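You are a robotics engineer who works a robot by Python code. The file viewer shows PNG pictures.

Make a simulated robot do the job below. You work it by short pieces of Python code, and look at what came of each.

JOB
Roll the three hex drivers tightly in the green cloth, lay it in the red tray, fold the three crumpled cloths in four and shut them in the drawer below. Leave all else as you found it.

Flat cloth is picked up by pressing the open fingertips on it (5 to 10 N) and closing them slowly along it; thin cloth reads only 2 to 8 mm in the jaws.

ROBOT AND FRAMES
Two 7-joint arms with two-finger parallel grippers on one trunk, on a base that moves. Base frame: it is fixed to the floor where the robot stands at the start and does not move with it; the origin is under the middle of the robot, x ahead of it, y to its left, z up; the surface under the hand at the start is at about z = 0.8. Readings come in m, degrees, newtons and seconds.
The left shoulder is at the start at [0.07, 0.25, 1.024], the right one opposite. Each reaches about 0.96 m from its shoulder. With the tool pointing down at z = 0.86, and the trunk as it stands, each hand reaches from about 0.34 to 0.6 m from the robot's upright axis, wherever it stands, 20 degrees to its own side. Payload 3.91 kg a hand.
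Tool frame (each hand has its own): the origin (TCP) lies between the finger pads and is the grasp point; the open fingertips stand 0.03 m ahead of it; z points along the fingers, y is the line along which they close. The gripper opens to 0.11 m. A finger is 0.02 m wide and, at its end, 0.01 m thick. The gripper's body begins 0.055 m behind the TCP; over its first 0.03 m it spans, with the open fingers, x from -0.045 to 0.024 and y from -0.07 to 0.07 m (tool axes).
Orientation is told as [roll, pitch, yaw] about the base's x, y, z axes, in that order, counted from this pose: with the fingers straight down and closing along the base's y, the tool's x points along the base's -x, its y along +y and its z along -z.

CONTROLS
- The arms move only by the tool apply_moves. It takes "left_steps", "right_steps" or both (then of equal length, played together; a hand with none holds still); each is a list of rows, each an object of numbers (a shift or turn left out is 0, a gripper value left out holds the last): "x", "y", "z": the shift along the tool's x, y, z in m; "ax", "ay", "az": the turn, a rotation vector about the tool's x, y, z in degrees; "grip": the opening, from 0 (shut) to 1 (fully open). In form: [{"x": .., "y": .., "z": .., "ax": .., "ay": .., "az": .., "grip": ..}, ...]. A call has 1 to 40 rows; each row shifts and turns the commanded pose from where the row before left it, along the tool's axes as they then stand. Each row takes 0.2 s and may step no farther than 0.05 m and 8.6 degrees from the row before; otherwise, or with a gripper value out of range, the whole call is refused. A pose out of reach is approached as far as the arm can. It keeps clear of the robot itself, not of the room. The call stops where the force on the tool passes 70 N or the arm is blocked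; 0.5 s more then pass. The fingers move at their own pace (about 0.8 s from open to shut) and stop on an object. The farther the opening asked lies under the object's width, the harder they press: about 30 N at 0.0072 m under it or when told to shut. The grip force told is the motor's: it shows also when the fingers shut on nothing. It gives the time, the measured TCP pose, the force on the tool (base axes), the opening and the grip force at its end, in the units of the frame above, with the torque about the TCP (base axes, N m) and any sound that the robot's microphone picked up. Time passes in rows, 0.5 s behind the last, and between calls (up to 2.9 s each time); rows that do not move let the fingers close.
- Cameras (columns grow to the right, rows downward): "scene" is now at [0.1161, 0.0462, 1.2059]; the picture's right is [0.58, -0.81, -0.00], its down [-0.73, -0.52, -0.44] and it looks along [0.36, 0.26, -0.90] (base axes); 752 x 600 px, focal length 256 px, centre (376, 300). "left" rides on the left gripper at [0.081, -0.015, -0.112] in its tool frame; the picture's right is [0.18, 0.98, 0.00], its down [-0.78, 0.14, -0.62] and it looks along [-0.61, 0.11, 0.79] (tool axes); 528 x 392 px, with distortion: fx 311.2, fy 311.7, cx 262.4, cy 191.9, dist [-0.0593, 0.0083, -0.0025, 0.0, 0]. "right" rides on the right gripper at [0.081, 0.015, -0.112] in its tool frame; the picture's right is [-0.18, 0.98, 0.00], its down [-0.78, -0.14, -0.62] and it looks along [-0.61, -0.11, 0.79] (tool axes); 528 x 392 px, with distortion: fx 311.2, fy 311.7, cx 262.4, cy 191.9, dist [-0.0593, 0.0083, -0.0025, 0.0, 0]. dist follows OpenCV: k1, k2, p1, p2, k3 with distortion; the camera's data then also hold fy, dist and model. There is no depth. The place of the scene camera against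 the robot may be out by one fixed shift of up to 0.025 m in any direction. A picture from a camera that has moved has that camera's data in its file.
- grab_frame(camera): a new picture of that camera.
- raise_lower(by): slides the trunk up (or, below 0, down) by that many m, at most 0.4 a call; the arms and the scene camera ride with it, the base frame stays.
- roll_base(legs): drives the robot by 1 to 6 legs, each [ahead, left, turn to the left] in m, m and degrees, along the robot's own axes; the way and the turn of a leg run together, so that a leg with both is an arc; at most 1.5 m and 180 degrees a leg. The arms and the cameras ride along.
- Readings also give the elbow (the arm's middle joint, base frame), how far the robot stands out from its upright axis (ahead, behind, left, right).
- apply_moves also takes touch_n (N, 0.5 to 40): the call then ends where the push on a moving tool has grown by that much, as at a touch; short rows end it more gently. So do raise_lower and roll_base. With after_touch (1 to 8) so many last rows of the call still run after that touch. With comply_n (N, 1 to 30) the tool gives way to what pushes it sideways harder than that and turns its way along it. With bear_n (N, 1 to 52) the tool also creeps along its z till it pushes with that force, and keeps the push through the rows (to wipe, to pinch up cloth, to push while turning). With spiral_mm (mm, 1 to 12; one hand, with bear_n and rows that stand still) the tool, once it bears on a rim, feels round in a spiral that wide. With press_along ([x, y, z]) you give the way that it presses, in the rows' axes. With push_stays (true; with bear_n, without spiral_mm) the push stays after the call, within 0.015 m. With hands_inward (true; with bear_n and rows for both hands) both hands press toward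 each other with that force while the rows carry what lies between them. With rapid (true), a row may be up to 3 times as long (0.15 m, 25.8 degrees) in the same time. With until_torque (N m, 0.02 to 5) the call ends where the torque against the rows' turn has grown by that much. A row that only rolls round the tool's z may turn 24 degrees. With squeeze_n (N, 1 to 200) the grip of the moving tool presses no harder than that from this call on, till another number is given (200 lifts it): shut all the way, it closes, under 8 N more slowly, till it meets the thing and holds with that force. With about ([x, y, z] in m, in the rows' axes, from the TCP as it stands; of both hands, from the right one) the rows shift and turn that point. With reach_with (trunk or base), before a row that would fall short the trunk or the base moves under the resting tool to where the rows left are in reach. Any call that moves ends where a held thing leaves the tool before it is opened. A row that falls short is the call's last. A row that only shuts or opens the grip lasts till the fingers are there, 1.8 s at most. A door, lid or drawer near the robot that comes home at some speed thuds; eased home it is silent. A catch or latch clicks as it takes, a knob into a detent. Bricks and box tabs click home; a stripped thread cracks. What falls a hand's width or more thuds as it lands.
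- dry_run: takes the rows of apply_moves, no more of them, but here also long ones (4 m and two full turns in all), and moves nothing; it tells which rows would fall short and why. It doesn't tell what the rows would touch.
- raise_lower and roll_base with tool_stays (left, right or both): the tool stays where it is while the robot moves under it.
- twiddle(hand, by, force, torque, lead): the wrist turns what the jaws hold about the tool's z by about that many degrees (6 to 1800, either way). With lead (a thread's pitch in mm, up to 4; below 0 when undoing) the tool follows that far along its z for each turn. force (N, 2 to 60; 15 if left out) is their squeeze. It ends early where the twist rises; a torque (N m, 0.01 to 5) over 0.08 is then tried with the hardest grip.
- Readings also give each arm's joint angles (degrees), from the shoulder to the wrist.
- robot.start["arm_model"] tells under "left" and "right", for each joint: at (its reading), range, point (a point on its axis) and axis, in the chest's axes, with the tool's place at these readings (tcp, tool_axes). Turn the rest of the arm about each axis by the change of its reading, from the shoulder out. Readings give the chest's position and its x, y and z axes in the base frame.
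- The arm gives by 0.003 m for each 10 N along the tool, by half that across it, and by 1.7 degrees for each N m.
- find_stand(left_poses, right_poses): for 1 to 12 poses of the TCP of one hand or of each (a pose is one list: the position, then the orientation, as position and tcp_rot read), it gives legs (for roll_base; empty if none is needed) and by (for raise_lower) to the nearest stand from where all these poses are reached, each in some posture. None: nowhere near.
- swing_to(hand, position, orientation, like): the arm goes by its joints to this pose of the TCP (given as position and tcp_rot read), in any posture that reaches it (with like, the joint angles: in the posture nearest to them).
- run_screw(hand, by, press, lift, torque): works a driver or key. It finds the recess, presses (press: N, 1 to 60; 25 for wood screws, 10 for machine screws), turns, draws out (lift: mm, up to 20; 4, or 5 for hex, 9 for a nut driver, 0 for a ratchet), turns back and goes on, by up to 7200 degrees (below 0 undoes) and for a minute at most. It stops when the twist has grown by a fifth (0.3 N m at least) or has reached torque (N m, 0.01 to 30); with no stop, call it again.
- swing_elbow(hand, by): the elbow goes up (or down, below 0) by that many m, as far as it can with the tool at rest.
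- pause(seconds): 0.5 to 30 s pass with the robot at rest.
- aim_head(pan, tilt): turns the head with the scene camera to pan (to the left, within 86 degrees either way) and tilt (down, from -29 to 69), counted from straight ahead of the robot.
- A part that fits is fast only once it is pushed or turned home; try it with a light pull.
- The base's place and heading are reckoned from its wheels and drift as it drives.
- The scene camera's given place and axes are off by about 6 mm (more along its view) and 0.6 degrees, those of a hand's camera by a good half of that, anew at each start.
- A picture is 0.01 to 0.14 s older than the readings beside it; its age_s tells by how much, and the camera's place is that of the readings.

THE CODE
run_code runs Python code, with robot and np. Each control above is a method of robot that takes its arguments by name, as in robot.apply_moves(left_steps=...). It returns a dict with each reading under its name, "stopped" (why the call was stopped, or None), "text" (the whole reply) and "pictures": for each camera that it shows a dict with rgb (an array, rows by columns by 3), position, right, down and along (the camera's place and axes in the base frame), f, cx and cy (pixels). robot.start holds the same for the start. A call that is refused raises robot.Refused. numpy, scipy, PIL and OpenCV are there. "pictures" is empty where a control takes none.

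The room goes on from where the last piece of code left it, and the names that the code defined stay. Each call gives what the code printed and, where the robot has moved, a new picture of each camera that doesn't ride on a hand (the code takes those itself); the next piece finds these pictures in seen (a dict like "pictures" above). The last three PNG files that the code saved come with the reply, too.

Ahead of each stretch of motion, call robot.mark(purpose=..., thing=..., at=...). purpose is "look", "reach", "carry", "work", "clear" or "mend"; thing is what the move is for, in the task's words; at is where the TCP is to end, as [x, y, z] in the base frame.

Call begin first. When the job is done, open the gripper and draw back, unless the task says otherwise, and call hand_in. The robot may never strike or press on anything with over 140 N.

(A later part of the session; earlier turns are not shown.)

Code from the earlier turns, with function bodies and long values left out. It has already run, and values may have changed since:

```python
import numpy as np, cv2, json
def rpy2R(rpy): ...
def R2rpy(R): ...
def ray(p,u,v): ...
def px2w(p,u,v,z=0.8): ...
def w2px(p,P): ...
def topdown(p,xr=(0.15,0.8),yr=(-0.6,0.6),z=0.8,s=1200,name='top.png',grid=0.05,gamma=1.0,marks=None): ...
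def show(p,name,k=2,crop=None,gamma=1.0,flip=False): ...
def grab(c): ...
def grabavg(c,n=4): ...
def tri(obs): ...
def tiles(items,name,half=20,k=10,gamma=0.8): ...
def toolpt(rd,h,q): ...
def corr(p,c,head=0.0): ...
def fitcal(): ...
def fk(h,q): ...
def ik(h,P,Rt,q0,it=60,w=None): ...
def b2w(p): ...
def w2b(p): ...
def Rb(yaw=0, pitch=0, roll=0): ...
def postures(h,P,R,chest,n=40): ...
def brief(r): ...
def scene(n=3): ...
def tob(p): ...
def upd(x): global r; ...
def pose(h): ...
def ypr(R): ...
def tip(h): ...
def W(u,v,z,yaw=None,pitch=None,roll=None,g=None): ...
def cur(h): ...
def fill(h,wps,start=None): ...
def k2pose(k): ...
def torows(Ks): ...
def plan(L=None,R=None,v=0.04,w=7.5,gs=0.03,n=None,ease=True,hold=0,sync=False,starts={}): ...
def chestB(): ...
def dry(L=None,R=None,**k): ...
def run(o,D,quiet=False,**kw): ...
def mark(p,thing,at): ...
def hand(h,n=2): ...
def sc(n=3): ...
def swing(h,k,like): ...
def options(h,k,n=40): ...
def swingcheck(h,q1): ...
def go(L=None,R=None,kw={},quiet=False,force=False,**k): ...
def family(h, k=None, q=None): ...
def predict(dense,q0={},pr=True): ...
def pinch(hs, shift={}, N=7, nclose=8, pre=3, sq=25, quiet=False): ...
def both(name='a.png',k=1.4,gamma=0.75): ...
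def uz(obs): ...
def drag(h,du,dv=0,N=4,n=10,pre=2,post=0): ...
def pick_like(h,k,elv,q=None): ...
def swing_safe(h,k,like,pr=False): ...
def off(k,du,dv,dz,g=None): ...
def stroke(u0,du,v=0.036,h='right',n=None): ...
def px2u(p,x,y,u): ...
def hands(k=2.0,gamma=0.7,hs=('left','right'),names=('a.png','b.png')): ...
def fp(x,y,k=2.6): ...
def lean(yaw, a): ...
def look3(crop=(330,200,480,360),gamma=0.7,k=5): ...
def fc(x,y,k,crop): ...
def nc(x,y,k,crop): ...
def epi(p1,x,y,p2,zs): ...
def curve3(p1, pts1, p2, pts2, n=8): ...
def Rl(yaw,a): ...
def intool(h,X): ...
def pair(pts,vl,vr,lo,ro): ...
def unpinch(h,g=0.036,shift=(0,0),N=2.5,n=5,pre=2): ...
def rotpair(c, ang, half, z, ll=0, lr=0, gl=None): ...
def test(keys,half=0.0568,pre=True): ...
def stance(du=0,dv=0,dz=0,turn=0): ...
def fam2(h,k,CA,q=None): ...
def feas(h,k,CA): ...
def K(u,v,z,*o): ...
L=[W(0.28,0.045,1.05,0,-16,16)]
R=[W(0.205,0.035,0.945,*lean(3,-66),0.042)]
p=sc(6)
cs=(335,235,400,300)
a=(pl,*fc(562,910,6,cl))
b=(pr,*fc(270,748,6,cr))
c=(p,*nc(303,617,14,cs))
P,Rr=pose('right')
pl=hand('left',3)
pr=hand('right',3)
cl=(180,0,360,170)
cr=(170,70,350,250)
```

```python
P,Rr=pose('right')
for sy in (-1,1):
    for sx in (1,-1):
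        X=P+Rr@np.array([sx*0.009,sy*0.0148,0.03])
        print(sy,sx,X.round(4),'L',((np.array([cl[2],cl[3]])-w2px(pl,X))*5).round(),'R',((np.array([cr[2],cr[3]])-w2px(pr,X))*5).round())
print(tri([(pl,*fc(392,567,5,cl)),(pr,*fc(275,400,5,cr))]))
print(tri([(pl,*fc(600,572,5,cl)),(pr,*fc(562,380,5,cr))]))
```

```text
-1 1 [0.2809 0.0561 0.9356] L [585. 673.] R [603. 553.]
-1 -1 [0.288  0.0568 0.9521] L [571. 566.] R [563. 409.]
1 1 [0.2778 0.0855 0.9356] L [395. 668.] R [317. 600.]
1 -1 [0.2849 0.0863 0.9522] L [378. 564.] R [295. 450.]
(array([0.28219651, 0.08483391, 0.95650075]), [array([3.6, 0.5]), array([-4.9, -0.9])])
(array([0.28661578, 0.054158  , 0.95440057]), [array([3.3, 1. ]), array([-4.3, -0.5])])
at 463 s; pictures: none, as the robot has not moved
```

```python
mark('mend','corner of the blue cloth',[0.255,0.063,0.946])
go(None,[W(0.254,0.0625,0.946)],v=0.015,hold=4)
pl=hand('left',3); pr=hand('right',3)
cl=(180,0,360,170); cr=(170,70,350,250)
show(pl,'a.png',k=5,crop=cl,gamma=0.8,flip=True); show(pr,'b.png',k=5,crop=cr,gamma=0.55,flip=True)
```

```text
t=465.1 stop=None base=[-0.2985, 0.1901, -18.6] chest z=1.3832
 left: P[0.272  0.0374 1.0779] tip[0.28   0.0455 1.0501] rpy[ 15.7 -15.9  -0.2] F[-0.3 -0.9 -0.5] op=0.003 gf=29.9 el[0.13 0.34 1.18] q[  58    6  -66   85   35 -116   74]
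 right: P[0.2263 0.0591 0.9575] tip[0.2537 0.062  0.9457] rpy[  0.3 -66.8   5.8] F[ 0.4 -1.8 -0.8] op=0.0297 gf=0.1 el[-0.26 -0.15  0.99] q[  4   7 -42 102 -30 -42  41]
  | right joints allow a turn about the tool's z of: [60.0, -310.0]
  | stops so far: 1
at 465 s; pictures: scene, a.png, b.png
```

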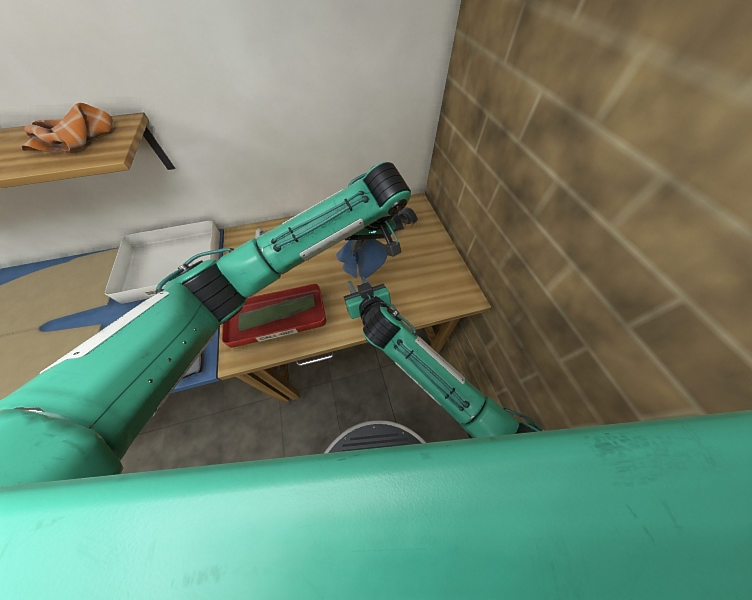

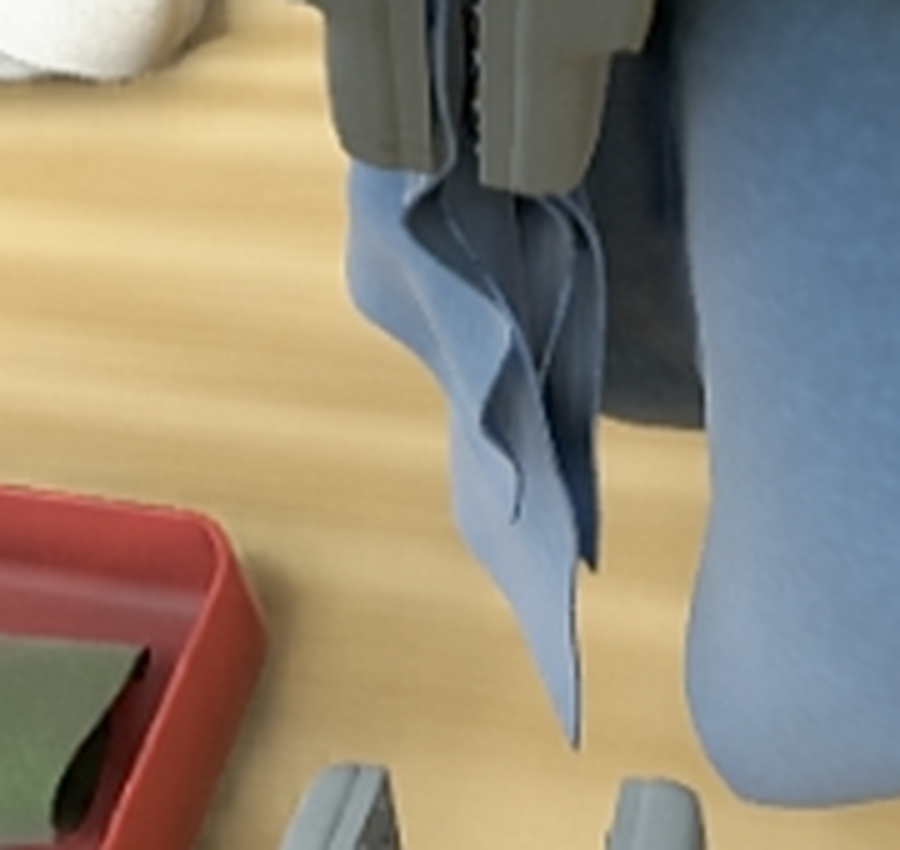

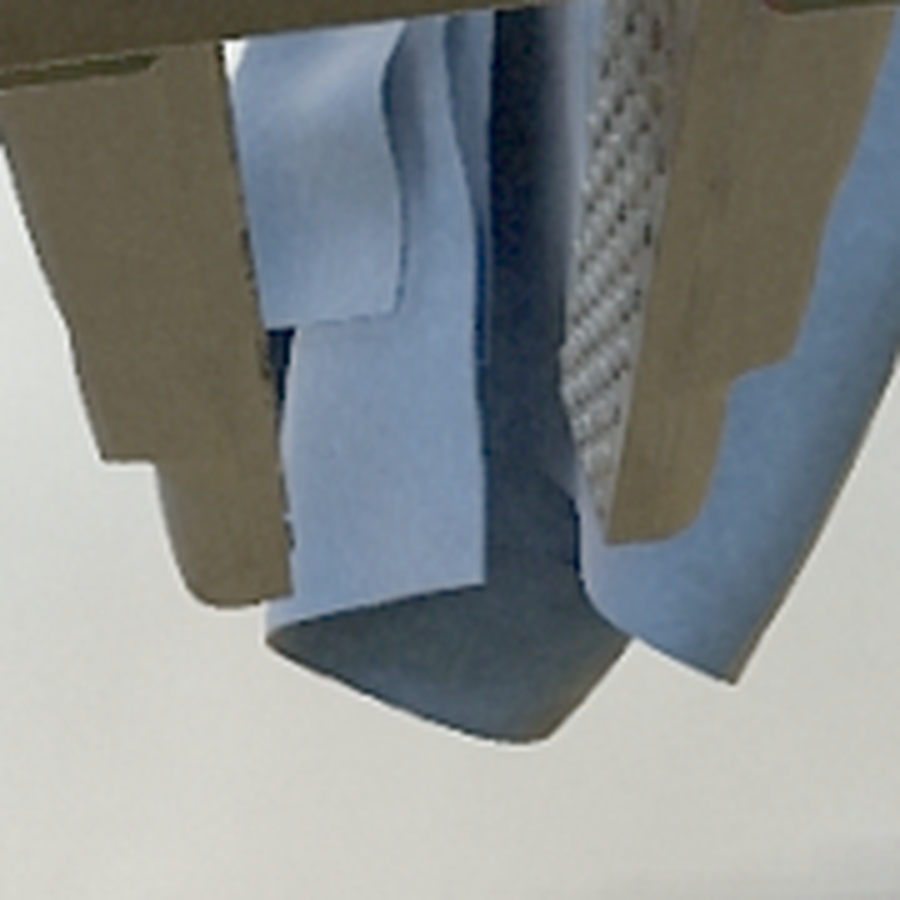

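```python
X,e=tri([(pl,*fc(577,750,5,cl)),(pr,*fc(484,583,5,cr))]); print(X.round(4),e)
mark('reach','corner of the blue cloth',[0.286,0.062,0.945])
go(None,[W(0.2865,0.0625,0.9445)],v=0.012,hold=1)
pl=hand('left',3); pr=hand('right',3)
show(pl,'a.png',k=5,crop=cl,gamma=0.8,flip=True); show(pr,'b.png',k=5,crop=cr,gamma=0.55,flip=True)
```

```text
[0.269  0.0572 0.937 ] [array([3.5, 0.9]), array([-4.4, -0.4])]
t=466.6 stop=None base=[-0.2985, 0.1901, -18.6] chest z=1.3827
 left: P[0.272  0.0374 1.078 ] tip[0.28   0.0455 1.0502] rpy[ 15.7 -15.9  -0.2] F[-0.2 -0.8 -0.4] op=0.003 gf=30.1 el[0.13 0.34 1.18] q[  58    6  -66   85   35 -116   74]
 right: P[0.2596 0.0602 0.957 ] tip[0.287  0.0632 0.9452] rpy[  0.3 -66.8   5.8] F[ 0.3 -1.9 -1.1] op=0.0297 gf=0.1 el[-0.23 -0.15  0.99] q[  9   5 -42  97 -28 -42  41]
  | right joints allow a turn about the tool's z of: [50.0, -310.0]
  | stops so far: 1
at 467 s; pictures: scene, a.png, b.png
```

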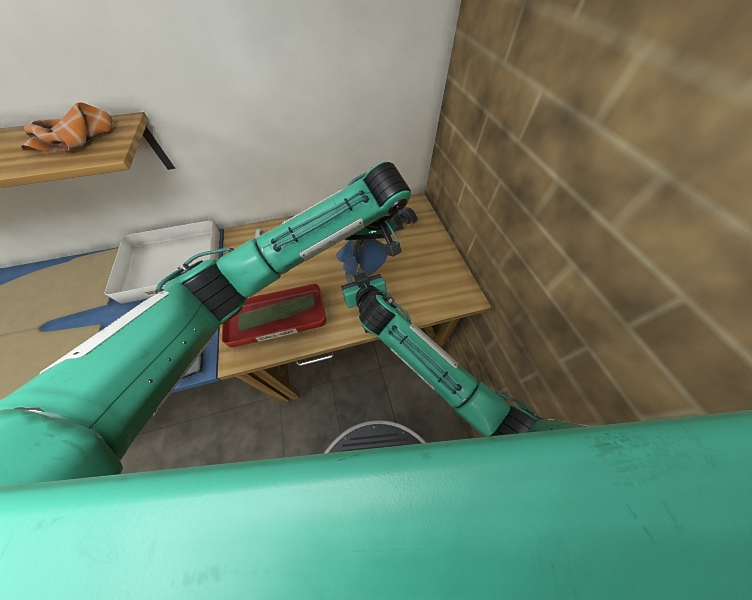

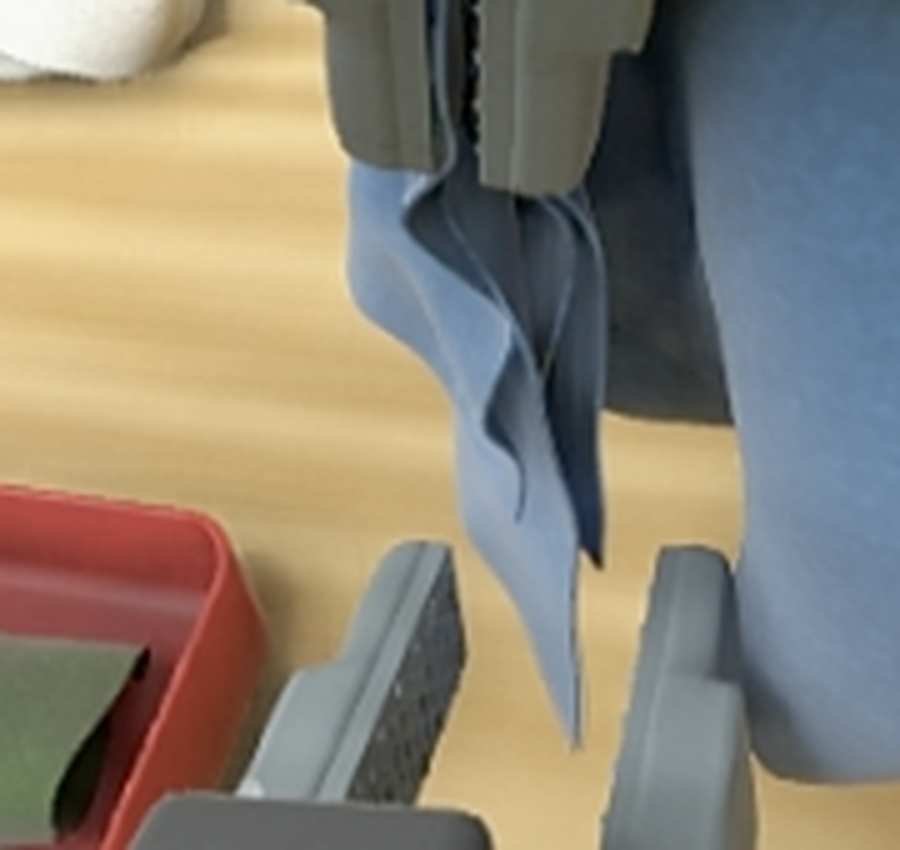

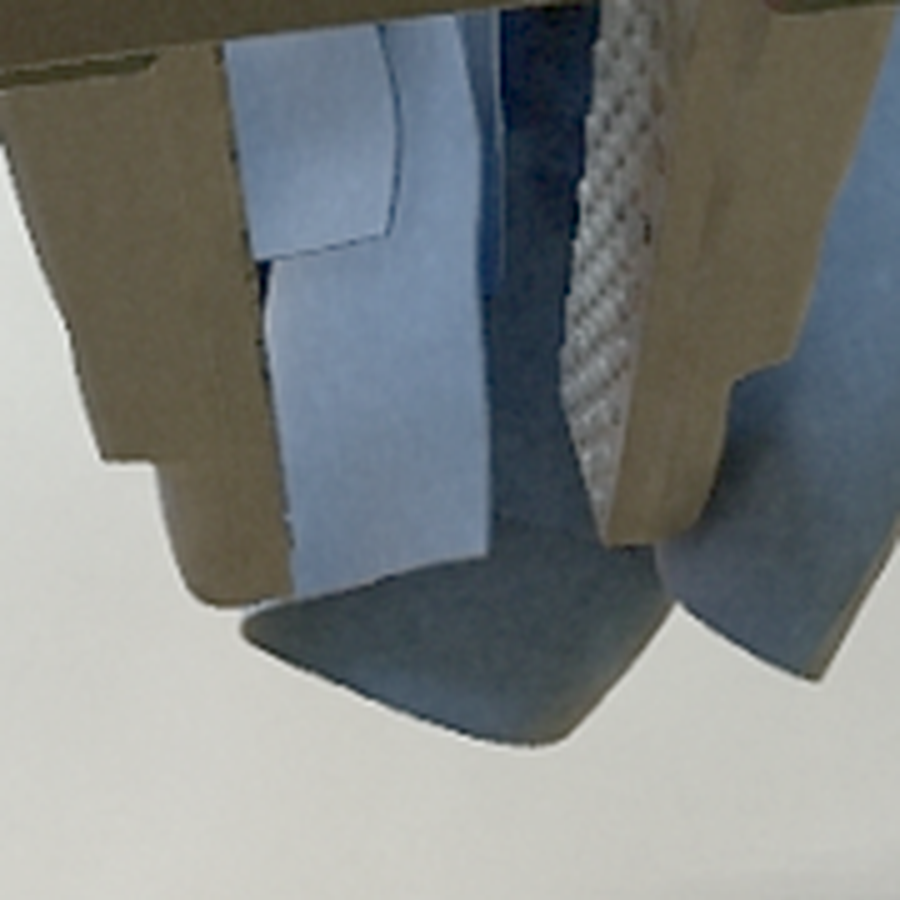

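```python
mark('reach','corner of the blue cloth',[0.287,0.062,0.945])
go(None,[W(0.2865,0.061,0.9445,g=0)],n=2,hold=1)
L=[W(0.28,0.047,1.052,None,None,None,0.04),W(0.275,0.12,1.09,-15,-18,0,0.045),W(0.22,0.22,1.06,*lean(-45,-40),0.045),W(0.17,0.20,0.99,*lean(-65,-62),0.045)]
R=[W(0.2865,0.061,0.9445),W(0.27,0.035,0.97,10,-60,0),W(0.235,-0.01,1.09,35,-48,0),W(0.21,-0.03,1.21,65,-42,0)]
dry(L,R,sync=True)
```

```text
t=467.7 stop=None base=[-0.2985, 0.1901, -18.6] chest z=1.3827
 left: P[0.2721 0.0374 1.0779] tip[0.2801 0.0455 1.0501] rpy[ 15.7 -15.9  -0.2] F[-0.2 -0.7 -0.3] op=0.003 gf=29.2 el[0.13 0.34 1.18] q[  58    6  -66   85   35 -116   74]
 right: P[0.2588 0.0576 0.956 ] tip[0.2863 0.0605 0.9443] rpy[  0.2 -67.    5.9] F[ 0.6 -1.7 -0.8] op=0.0018 gf=20.8 el[-0.23 -0.15  0.99] q[  9   6 -42  97 -28 -41  41]
  | right joints allow a turn about the tool's z of: [50.0, -310.0]
  | stops so far: 1
17 rows: every row is in reach
 model left err 0.0 elbow v 0.34 0.7 zmin 1.19 j6 114 end [-0.06  0.7   1.21] [ 25.  62. -66. 121.  34. -13.  15.]
 model right err 0.0 elbow v -0.28 -0.15 zmin 0.99 j6 111 end [-0.04 -0.28  1.12] [  45.   18.  -43.  128.   22. -111.  -19.]
 GUARD ['right elbow at wall']
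  shelf distance 0.381
at 468 s; pictures: scene
```

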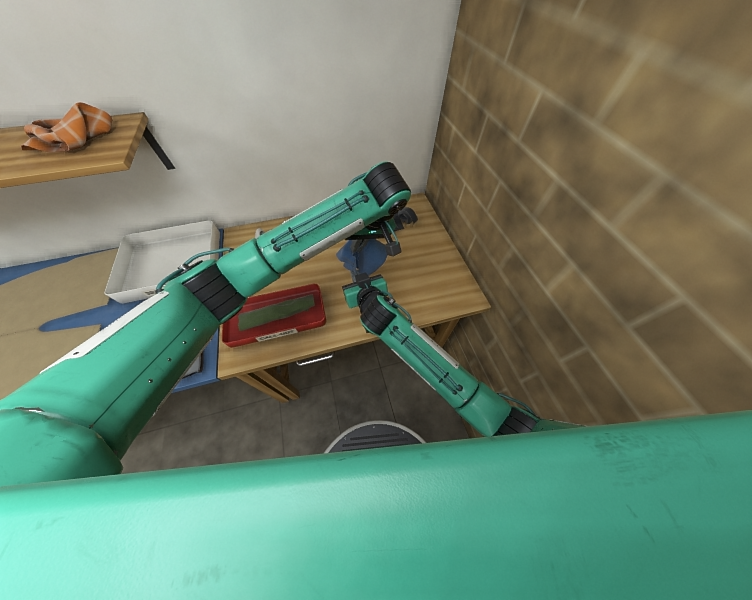

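```python
L=[W(0.28,0.047,1.052,None,None,None,0.04),W(0.275,0.13,1.09,-15,-18,0,0.045),W(0.24,0.22,1.06,*lean(-40,-38),0.045),W(0.19,0.22,1.0,*lean(-58,-60),0.045)]
R=[W(0.2865,0.061,0.9445),W(0.275,0.04,0.97,10,-60,0),W(0.26,0.025,1.09,30,-52,0),W(0.25,0.02,1.205,52,-48,0)]
o,D=dry(L,R,sync=True,gs=0.015)
mark('work','blue cloth',[0.25,0.02,1.205])
go(L,R,sync=True,gs=0.015,hold=10,kw=dict(squeeze_n=200))
p=sc(4); show(p,'c.png',k=5,crop=(290,170,460,340),gamma=0.7)
hands(2.0,0.7)
```

```text
17 rows: every row is in reach
 model left err 0.0001 elbow v 0.34 0.7 zmin 1.19 j6 114 end [-0.07  0.7   1.21] [ 22.  63. -60. 123.  25. -19.  27.]
 model right err 0.0002 elbow v -0.22 -0.15 zmin 0.99 j6 105 end [-0.04 -0.22  1.1 ] [  42.    9.  -45.  122.    8. -105.  -11.]
  shelf distance 0.381
t=475.3 stop=None base=[-0.2985, 0.1901, -18.6] chest z=1.3833
 left: P[0.1762 0.2411 1.016 ] tip[0.1901 0.2192 1.001 ] rpy[  0.3 -59.9 -58. ] F[-0.4 -0.2  0.3] op=0.0447 gf=0.1 el[-0.04  0.71  1.23] q[ 32  65 -72 123  11 -18  44]
 right: P[0.2282 0.0207 1.2249] tip[0.2504 0.0207 1.2048] rpy[-41.2 -27.   62.6] F[ 0.5 -1.  -0.7] op=0.0018 gf=29.9 el[-0.04 -0.22  1.1 ] q[  42   10  -45  122    8 -105  -11]
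  | left joints allow a turn about the tool's z of: [300.0, -230.0]
  | right joints allow a turn about the tool's z of: [70.0, -260.0]
  | stops so far: 1
at 476 s; pictures: scene, c.png, a.png, b.png
```

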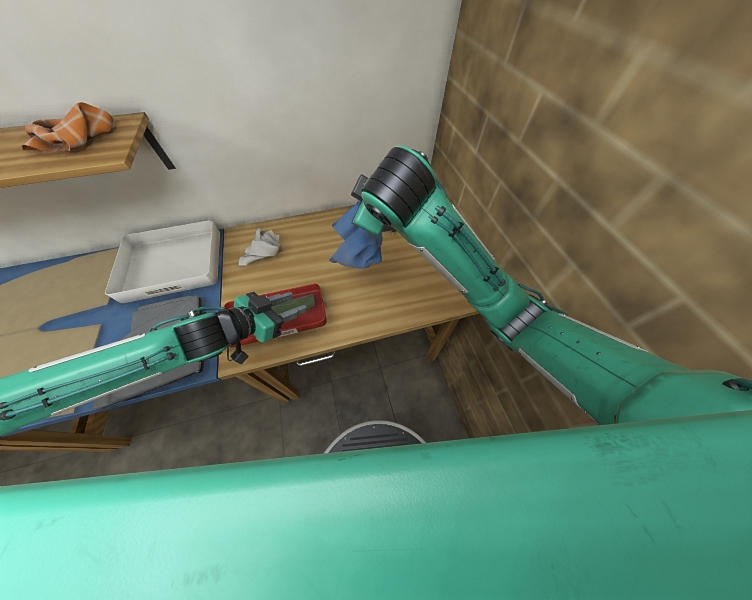

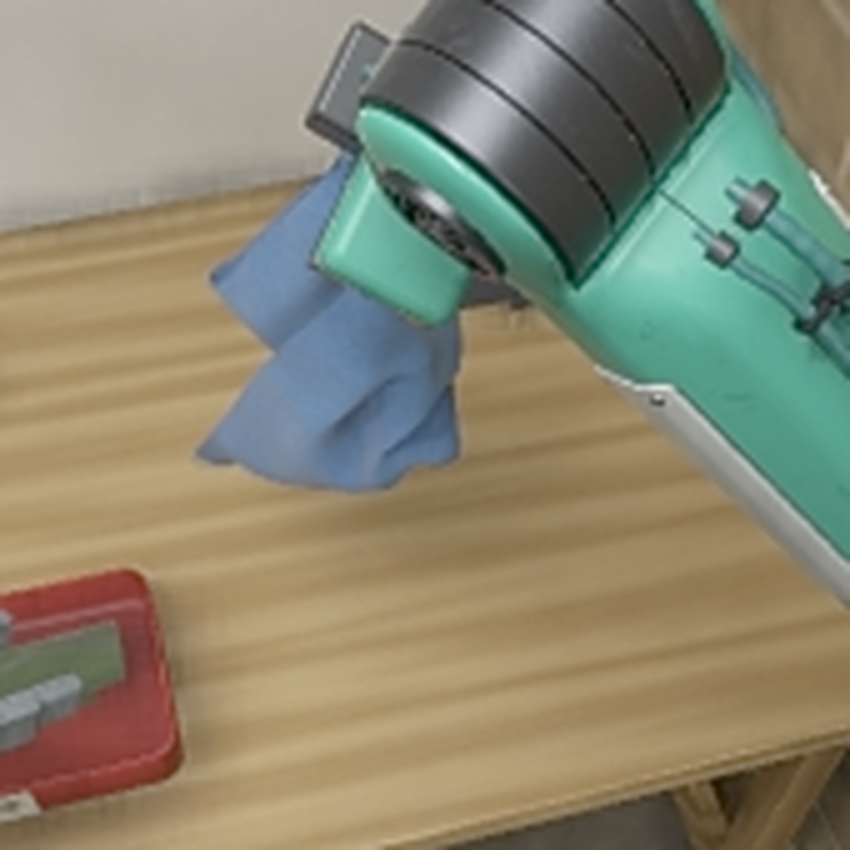

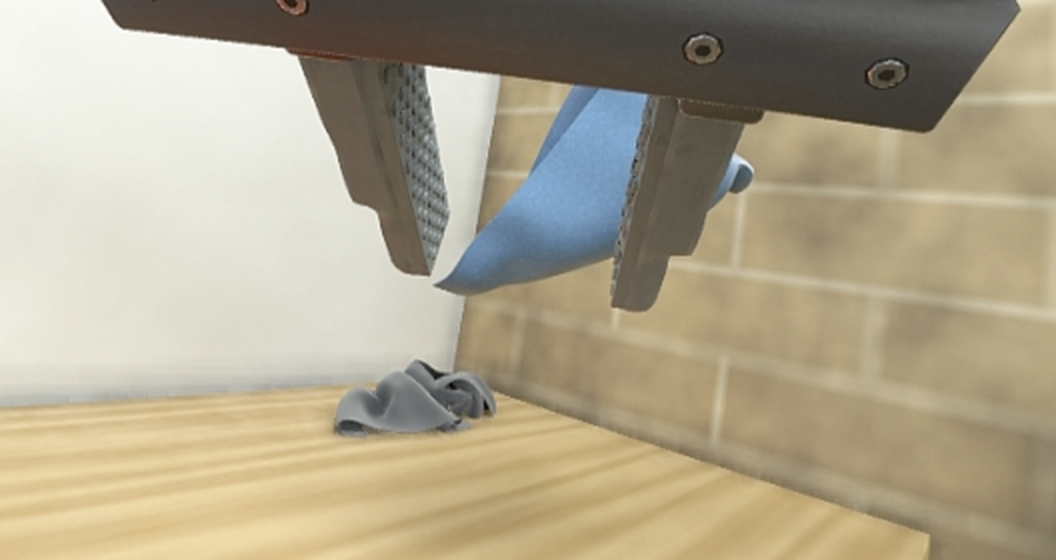

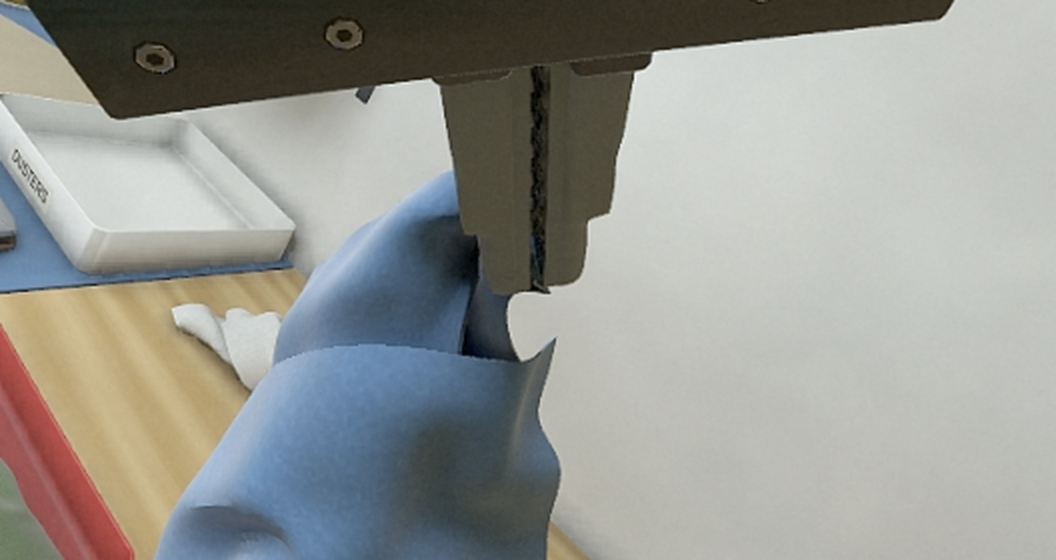

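```python
pl=hand('left',3); pr=hand('right',3); p=sc(6)
show(pl,'a.png',k=2,gamma=0.8,flip=True); show(pr,'b.png',k=2,gamma=0.7,flip=True); cs=(320,190,400,280); show(p,'c.png',k=10,crop=cs,gamma=0.7)
print(tri([(pl,*fc(435,286,2,(0,0,528,280))),(p,*nc(195,458,5,(290,170)))]))
```

```text
(array([0.31995862, 0.12253286, 0.97964056]), [array([-1.7, -1.5]), array([-0.6, -0.5])])
at 476 s; pictures: a.png, b.png, c.png
```

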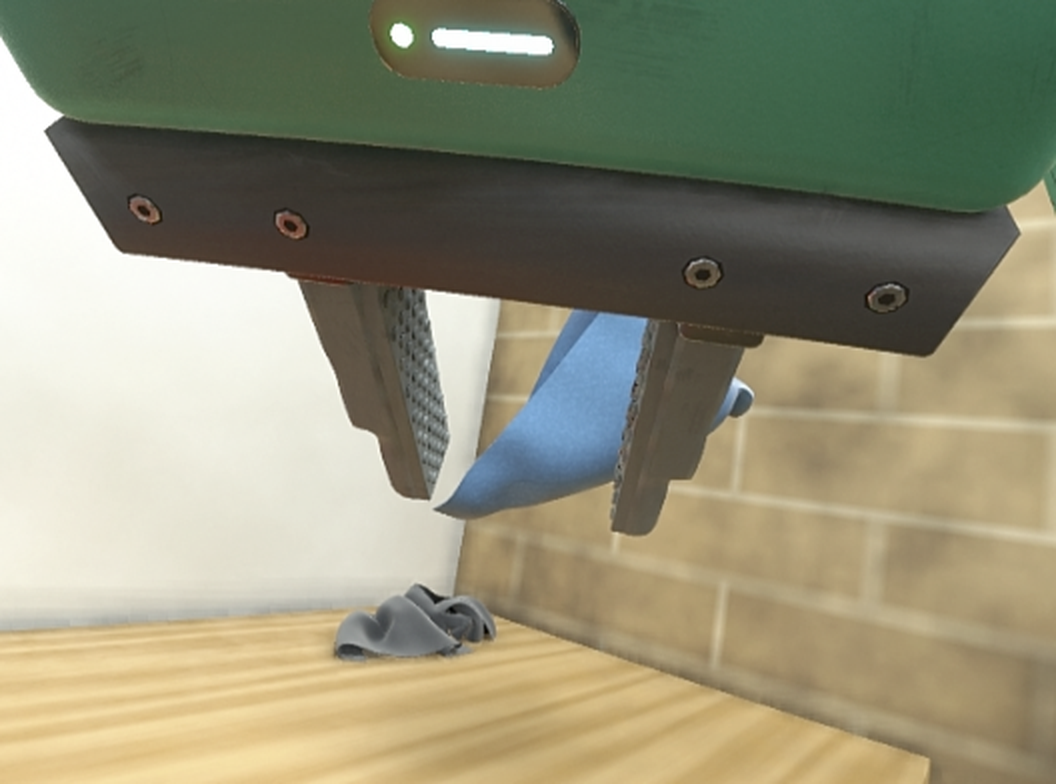

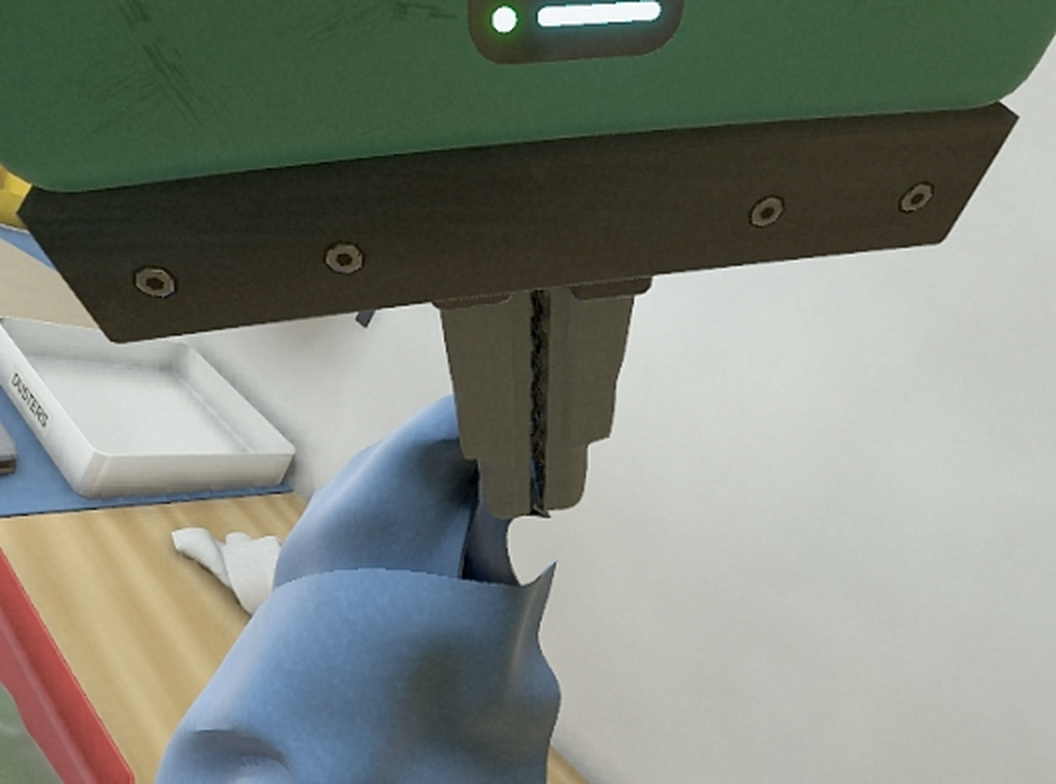

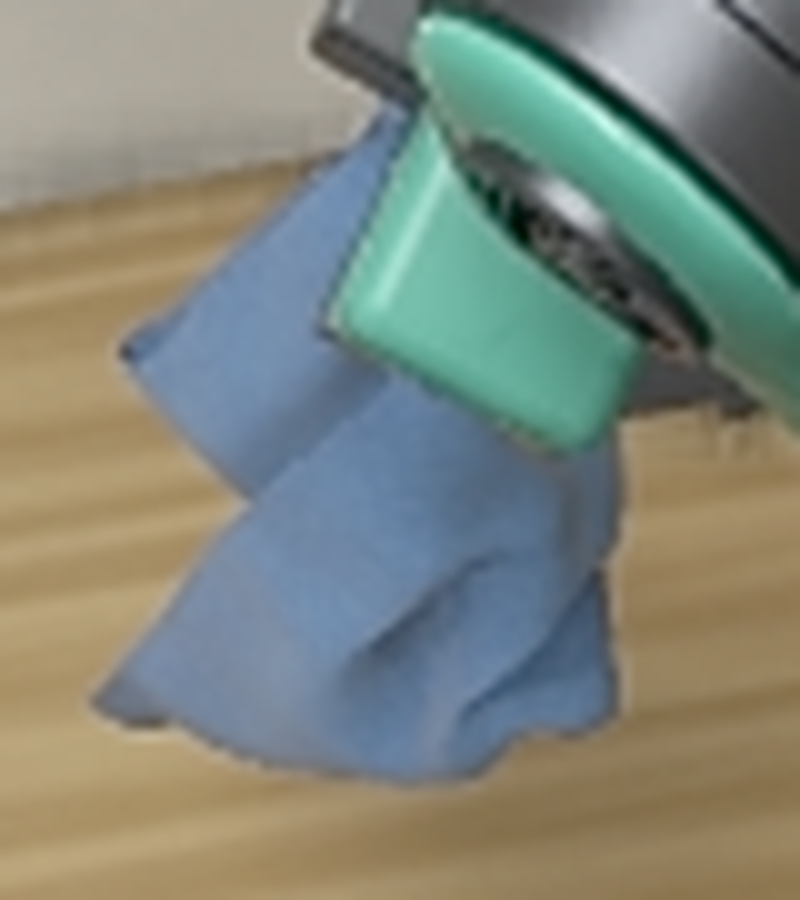

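```python
def shake(h,seq,hold=8):
    k=cur(h); Ks=[k.copy()]
    for d in seq:
        a=k.copy(); a[:len(d)]+=np.array(d); Ks.append(a)
    Ks+=[Ks[-1].copy()]*hold
    D={h:np.array(Ks)}; o={h+'_steps':torows(D[h])}
    if predict(D,pr=False)['bad']: predict(D); raise Exception('GUARD')
    return run(o,D,rapid=True)
mark('work','blue cloth (shake it open)',[0.25,0.02,1.205])
shake('right',[(0,0,-0.12),(0,0,0.0),(0,0,-0.12),(0,0,0.0)],hold=10)
pl=hand('left',3); pr=hand('right',3); p=sc(6)
show(pl,'a.png',k=2,gamma=0.8,flip=True,crop=(0,0,528,280)); show(pr,'b.png',k=2,gamma=0.7,flip=True,crop=(0,0,528,280)); cs=(310,190,410,310); show(p,'c.png',k=8,crop=cs,gamma=0.7)
```

```text
t=478.4 stop=None base=[-0.2985, 0.1901, -18.6] chest z=1.3828
 left: P[0.1762 0.2411 1.0159] tip[0.1901 0.2192 1.0009] rpy[  0.3 -59.9 -58. ] F[-0.4 -0.1  0.1] op=0.0447 gf=0.1 el[-0.04  0.71  1.23] q[ 32  65 -72 124  11 -18  44]
 right: P[0.2279 0.0205 1.225 ] tip[0.2502 0.0206 1.2049] rpy[-41.2 -27.   62.7] F[ 0.6 -1.1 -1. ] op=0.0018 gf=29.8 el[-0.04 -0.22  1.1 ] q[  42   10  -45  122    8 -106  -11]
  | right joints allow a turn about the tool's z of: [70.0, -260.0]
  | stops so far: 1
at 480 s; pictures: scene, a.png, b.png, c.png
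```

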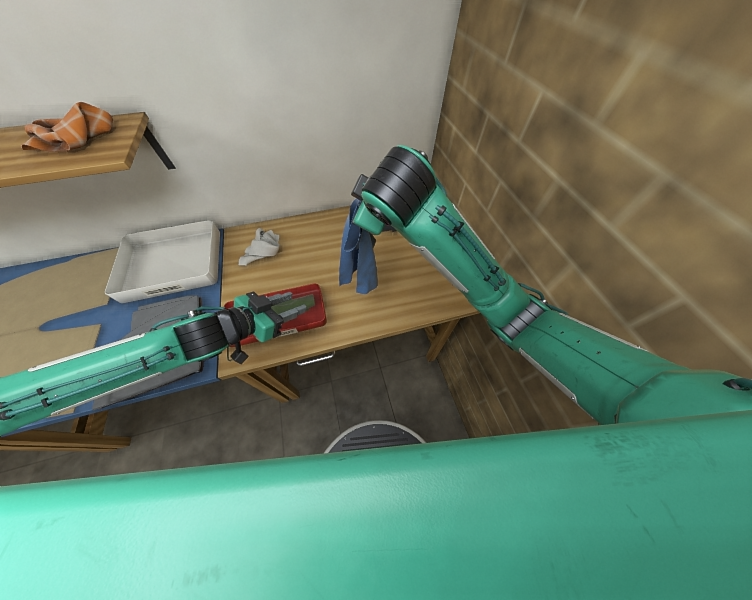

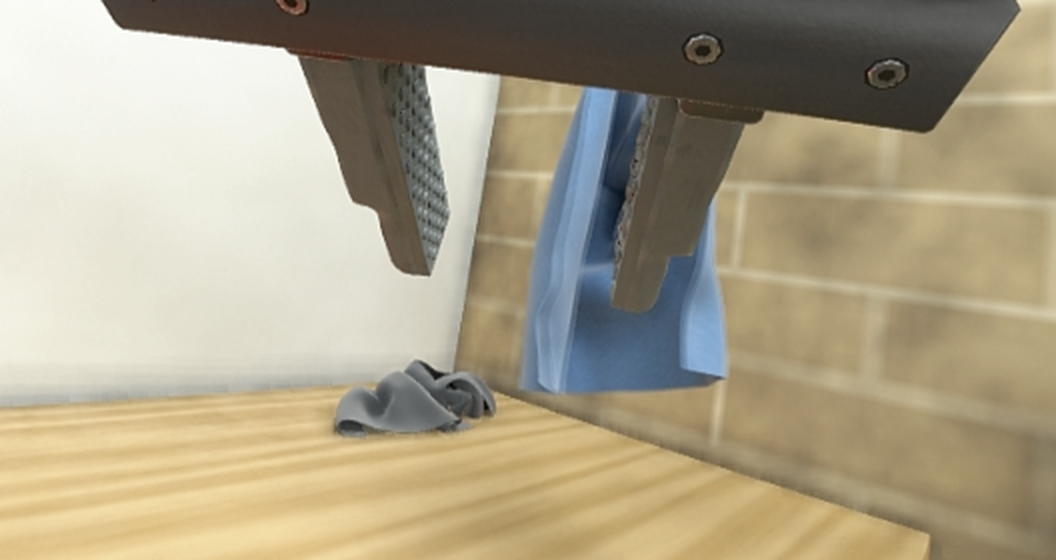

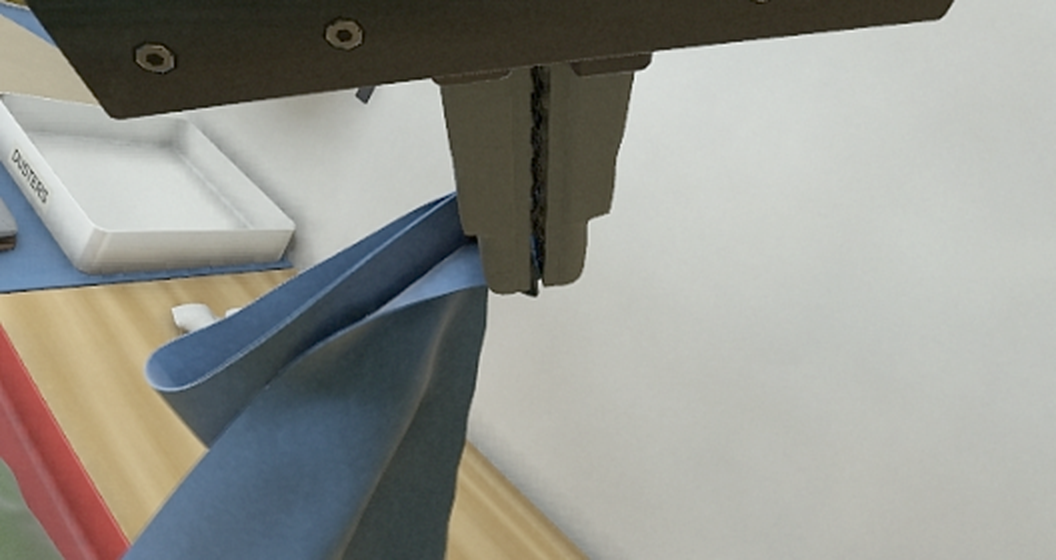

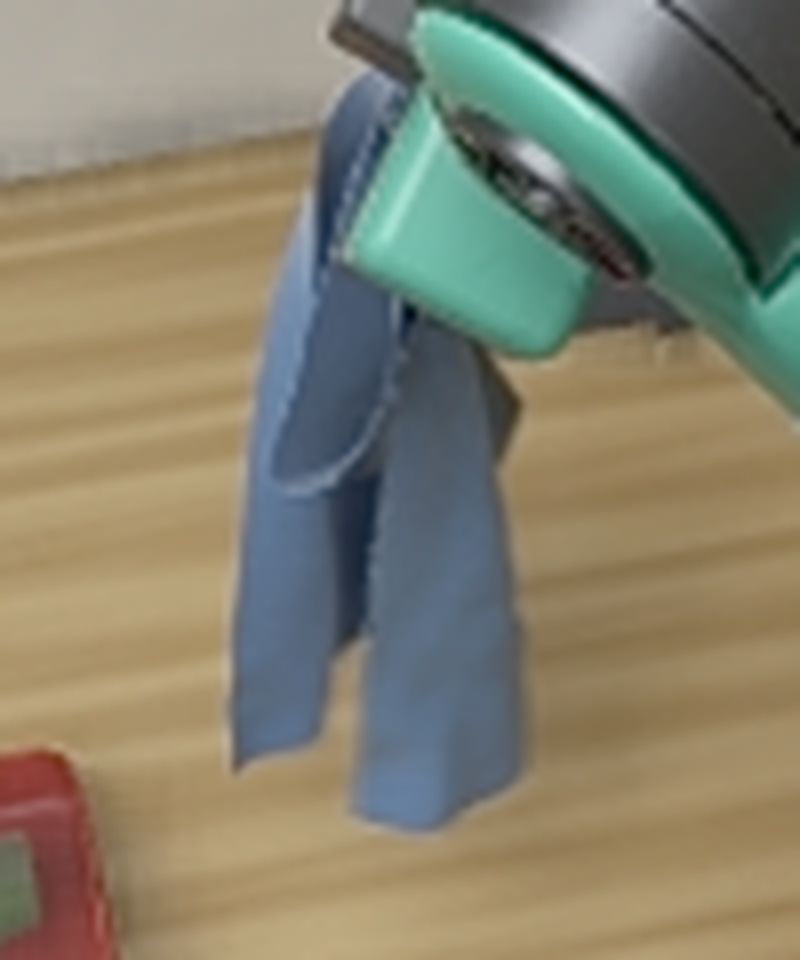

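```python
pl=hand('left',4); pr=hand('right',4); p=sc(8)
cl=(150,70,280,250); cr=(240,0,480,210); cs=(330,195,390,300)
show(pl,'a.png',k=6,gamma=0.9,flip=True,crop=cl); show(pr,'b.png',k=4.5,gamma=0.6,flip=True,crop=cr); show(p,'c.png',k=11,crop=cs,gamma=0.8)
```

```text
at 480 s; pictures: a.png, b.png, c.png
```

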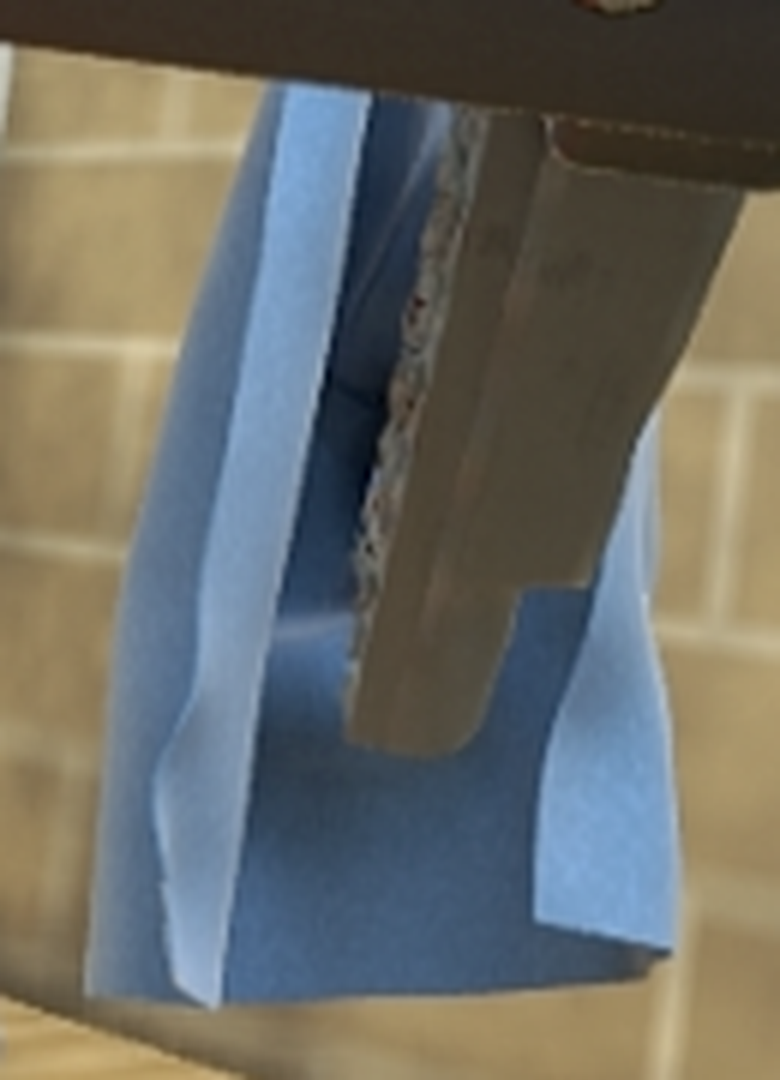

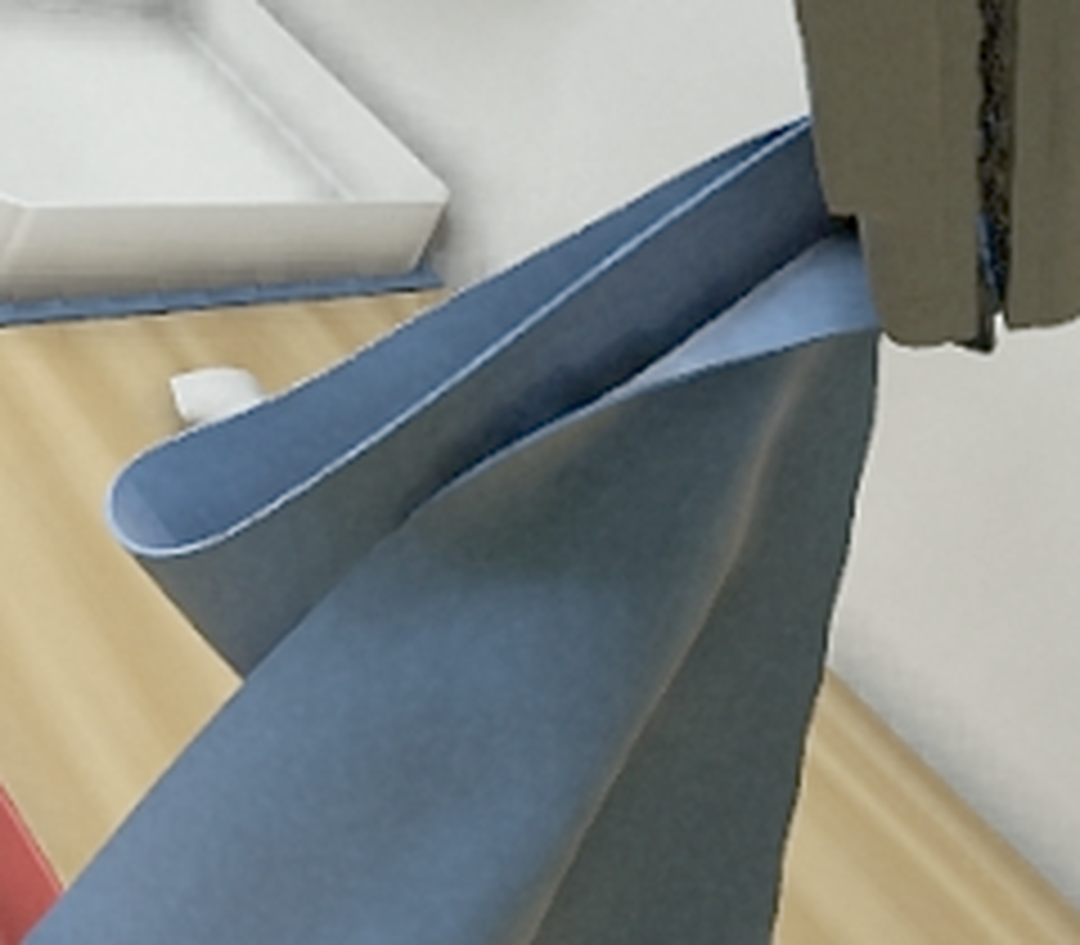

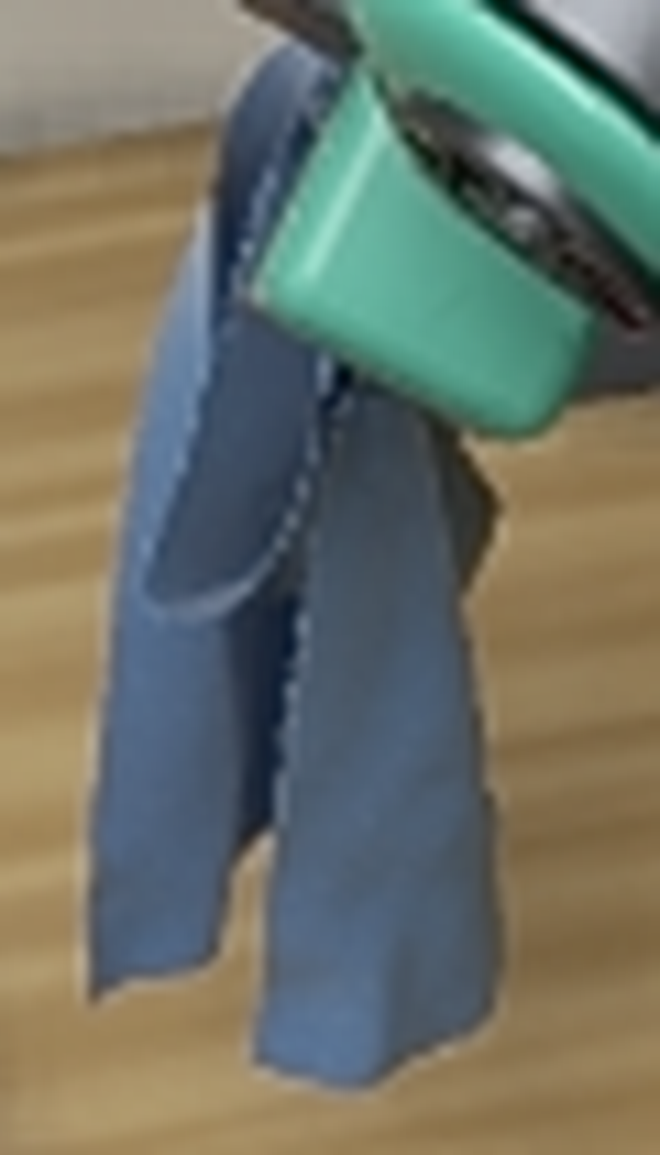

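```python
T=tip('right'); print('tip',T,'scene px',(w2px(p,T)-cs[:2])*11,'right px',(np.array(cr[2:])-w2px(pr,T))*4.5)
print('loop',tri([(pr,*fc(110,510,4.5,cr)),(p,*nc(150,600,11,cs))]))
print('edge A',curve3(pr,[fc(*a,4.5,cr) for a in [(150,552),(350,455),(560,295),(810,120)]],p,[nc(*a,11,cs) for a in [(190,612),(260,570),(310,470),(330,380),(345,300)]],6).round(3))
print('edge A alt',curve3(pr,[fc(*a,4.5,cr) for a in [(150,552),(350,455),(560,295),(810,120)]],p,[nc(*a,11,cs) for a in [(150,600),(200,400),(250,240),(290,130),(335,60)]],6).round(3))
print('edge B',curve3(pr,[fc(*a,4.5,cr) for a in [(125,465),(300,385),(560,240),(810,118)]],p,[nc(*a,11,cs) for a in [(150,600),(200,400),(250,240),(290,130),(335,60)]],6).round(3))
print('left corner',tri([(pl,*fc(178,990,6,cl)),(p,*nc(92,1000,11,cs))]),tri([(pl,*fc(215,1005,6,cl)),(p,*nc(92,1000,11,cs))]))
print('right corner',tri([(pl,*fc(535,918,6,cl)),(p,*nc(255,1060,11,cs))]))
print('right flap fold',tri([(pl,*fc(672,950,6,cl)),(p,*nc(370,1085,11,cs))]))
```

```text
tip [0.25016372 0.02055847 1.2048878 ] scene px [404.46414741  95.72028081] right px [992.46126909 276.40235973]
loop (array([0.20726514, 0.08526039, 1.12922843]), [array([-4.2,  3.4]), array([0.4, 1.2])])
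edge A [[ 0.208  0.078  1.127  0.299]
 [ 0.201  0.057  1.156  0.038]
 [ 0.205  0.05   1.172  0.037]
 [ 0.209  0.044  1.188  0.076]
 [ 0.212  0.041  1.199  4.707]
 [ 0.21   0.038  1.209 13.304]]
edge A alt [[0.215 0.084 1.121 2.601]
 [0.225 0.079 1.133 0.118]
 [0.23  0.07  1.152 0.019]
 [0.233 0.062 1.173 0.036]
 [0.236 0.054 1.192 0.029]
 [0.238 0.045 1.21  0.048]]
edge B [[0.206 0.086 1.134 0.447]
 [0.214 0.078 1.148 0.115]
 [0.221 0.071 1.163 0.04 ]
 [0.227 0.063 1.18  0.031]
 [0.233 0.054 1.195 0.059]
 [0.238 0.045 1.21  0.003]]
left corner (array([0.24906719, 0.11122975, 0.94654438]), [array([0.7, 0.6]), array([0.2, 0.2])]) (array([0.24554503, 0.11031974, 0.94707914]), [array([3. , 2.8]), array([0.7, 1. ])])
right corner (array([0.20891944, 0.07660765, 0.96381802]), [array([-0.1, -0.2]), array([-0. , -0.1])])
right flap fold (array([0.19651945, 0.05050204, 0.96019603]), [array([-0.3, -0.3]), array([-0.1, -0.1])])
at 480 s; pictures: none, as the robot has not moved
```

```python
print(tri([(pl,*fc(215,1005,6,cl)),(p,*nc(218,952,11,cs))]))
print('free edge',curve3(pl,[fc(*a,6,cl) for a in [(178,990),(160,860),(158,780),(195,690),(205,560),(240,390),(285,90)]],p,[nc(*a,11,cs) for a in [(92,1000),(92,820),(105,640),(135,440),(170,290),(210,190)]],7).round(3))
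print('fold',curve3(pl,[fc(*a,6,cl) for a in [(220,1005),(250,760),(290,540),(335,320),(372,95)]],p,[nc(*a,11,cs) for a in [(218,952),(232,860),(235,740),(225,620)]],5).round(3))
print(pl['position'])
```

```text
(array([0.26336742, 0.07602686, 0.93718589]), [array([-0.3, -0.3]), array([-0.1, -0.1])])
free edge [[0.249 0.111 0.947 0.61 ]
 [0.258 0.107 0.966 0.029]
 [0.258 0.105 0.989 0.041]
 [0.262 0.1   1.013 0.023]
 [0.264 0.095 1.038 0.114]
 [0.267 0.09  1.065 0.011]
 [0.273 0.081 1.095 0.1  ]]
fold [[0.263 0.076 0.938 0.011]
 [0.269 0.067 0.975 0.003]
 [0.27  0.064 1.015 0.057]
 [0.267 0.063 1.057 0.043]
 [0.25  0.072 1.089 9.929]]
[0.09009686 0.35002904 1.0021    ]
at 480 s; pictures: none, as the robot has not moved
```

```python
mark('mend','corner of the blue cloth',[0.259,0.094,0.953])
go([W(0.215,0.19,0.978,*lean(-64,-66),0.042),W(0.243,0.133,0.958,*lean(-68,-68),0.042)],None,v=0.03,hold=1)
pl=hand('left',4); p=sc(6)
cl=(170,60,360,250); cs=(315,245,385,305)
show(pl,'a.png',k=5,gamma=0.8,flip=True,crop=cl); show(p,'c.png',k=12,crop=cs,gamma=0.8)
```

```text
t=482.1 stop=None base=[-0.2985, 0.1901, -18.6] chest z=1.3828
 left: P[0.2318 0.159  0.9695] tip[0.2422 0.1332 0.9582] rpy[ -0.1 -67.9 -67.9] F[-0.5  0.   0.1] op=0.0417 gf=0.1 el[0.02 0.63 1.19] q[ 43  50 -83 104  13  -2  40]
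 right: P[0.2277 0.0207 1.2251] tip[0.2499 0.0207 1.205 ] rpy[-41.2 -27.   62.7] F[ 0.5 -1.2 -0.6] op=0.0018 gf=30.0 el[-0.04 -0.22  1.1 ] q[  42   10  -45  122    8 -106  -11]
  | left joints allow a turn about the tool's z of: [320.0, -210.0]
  | stops so far: 1
at 482 s; pictures: scene, a.png, c.png
```

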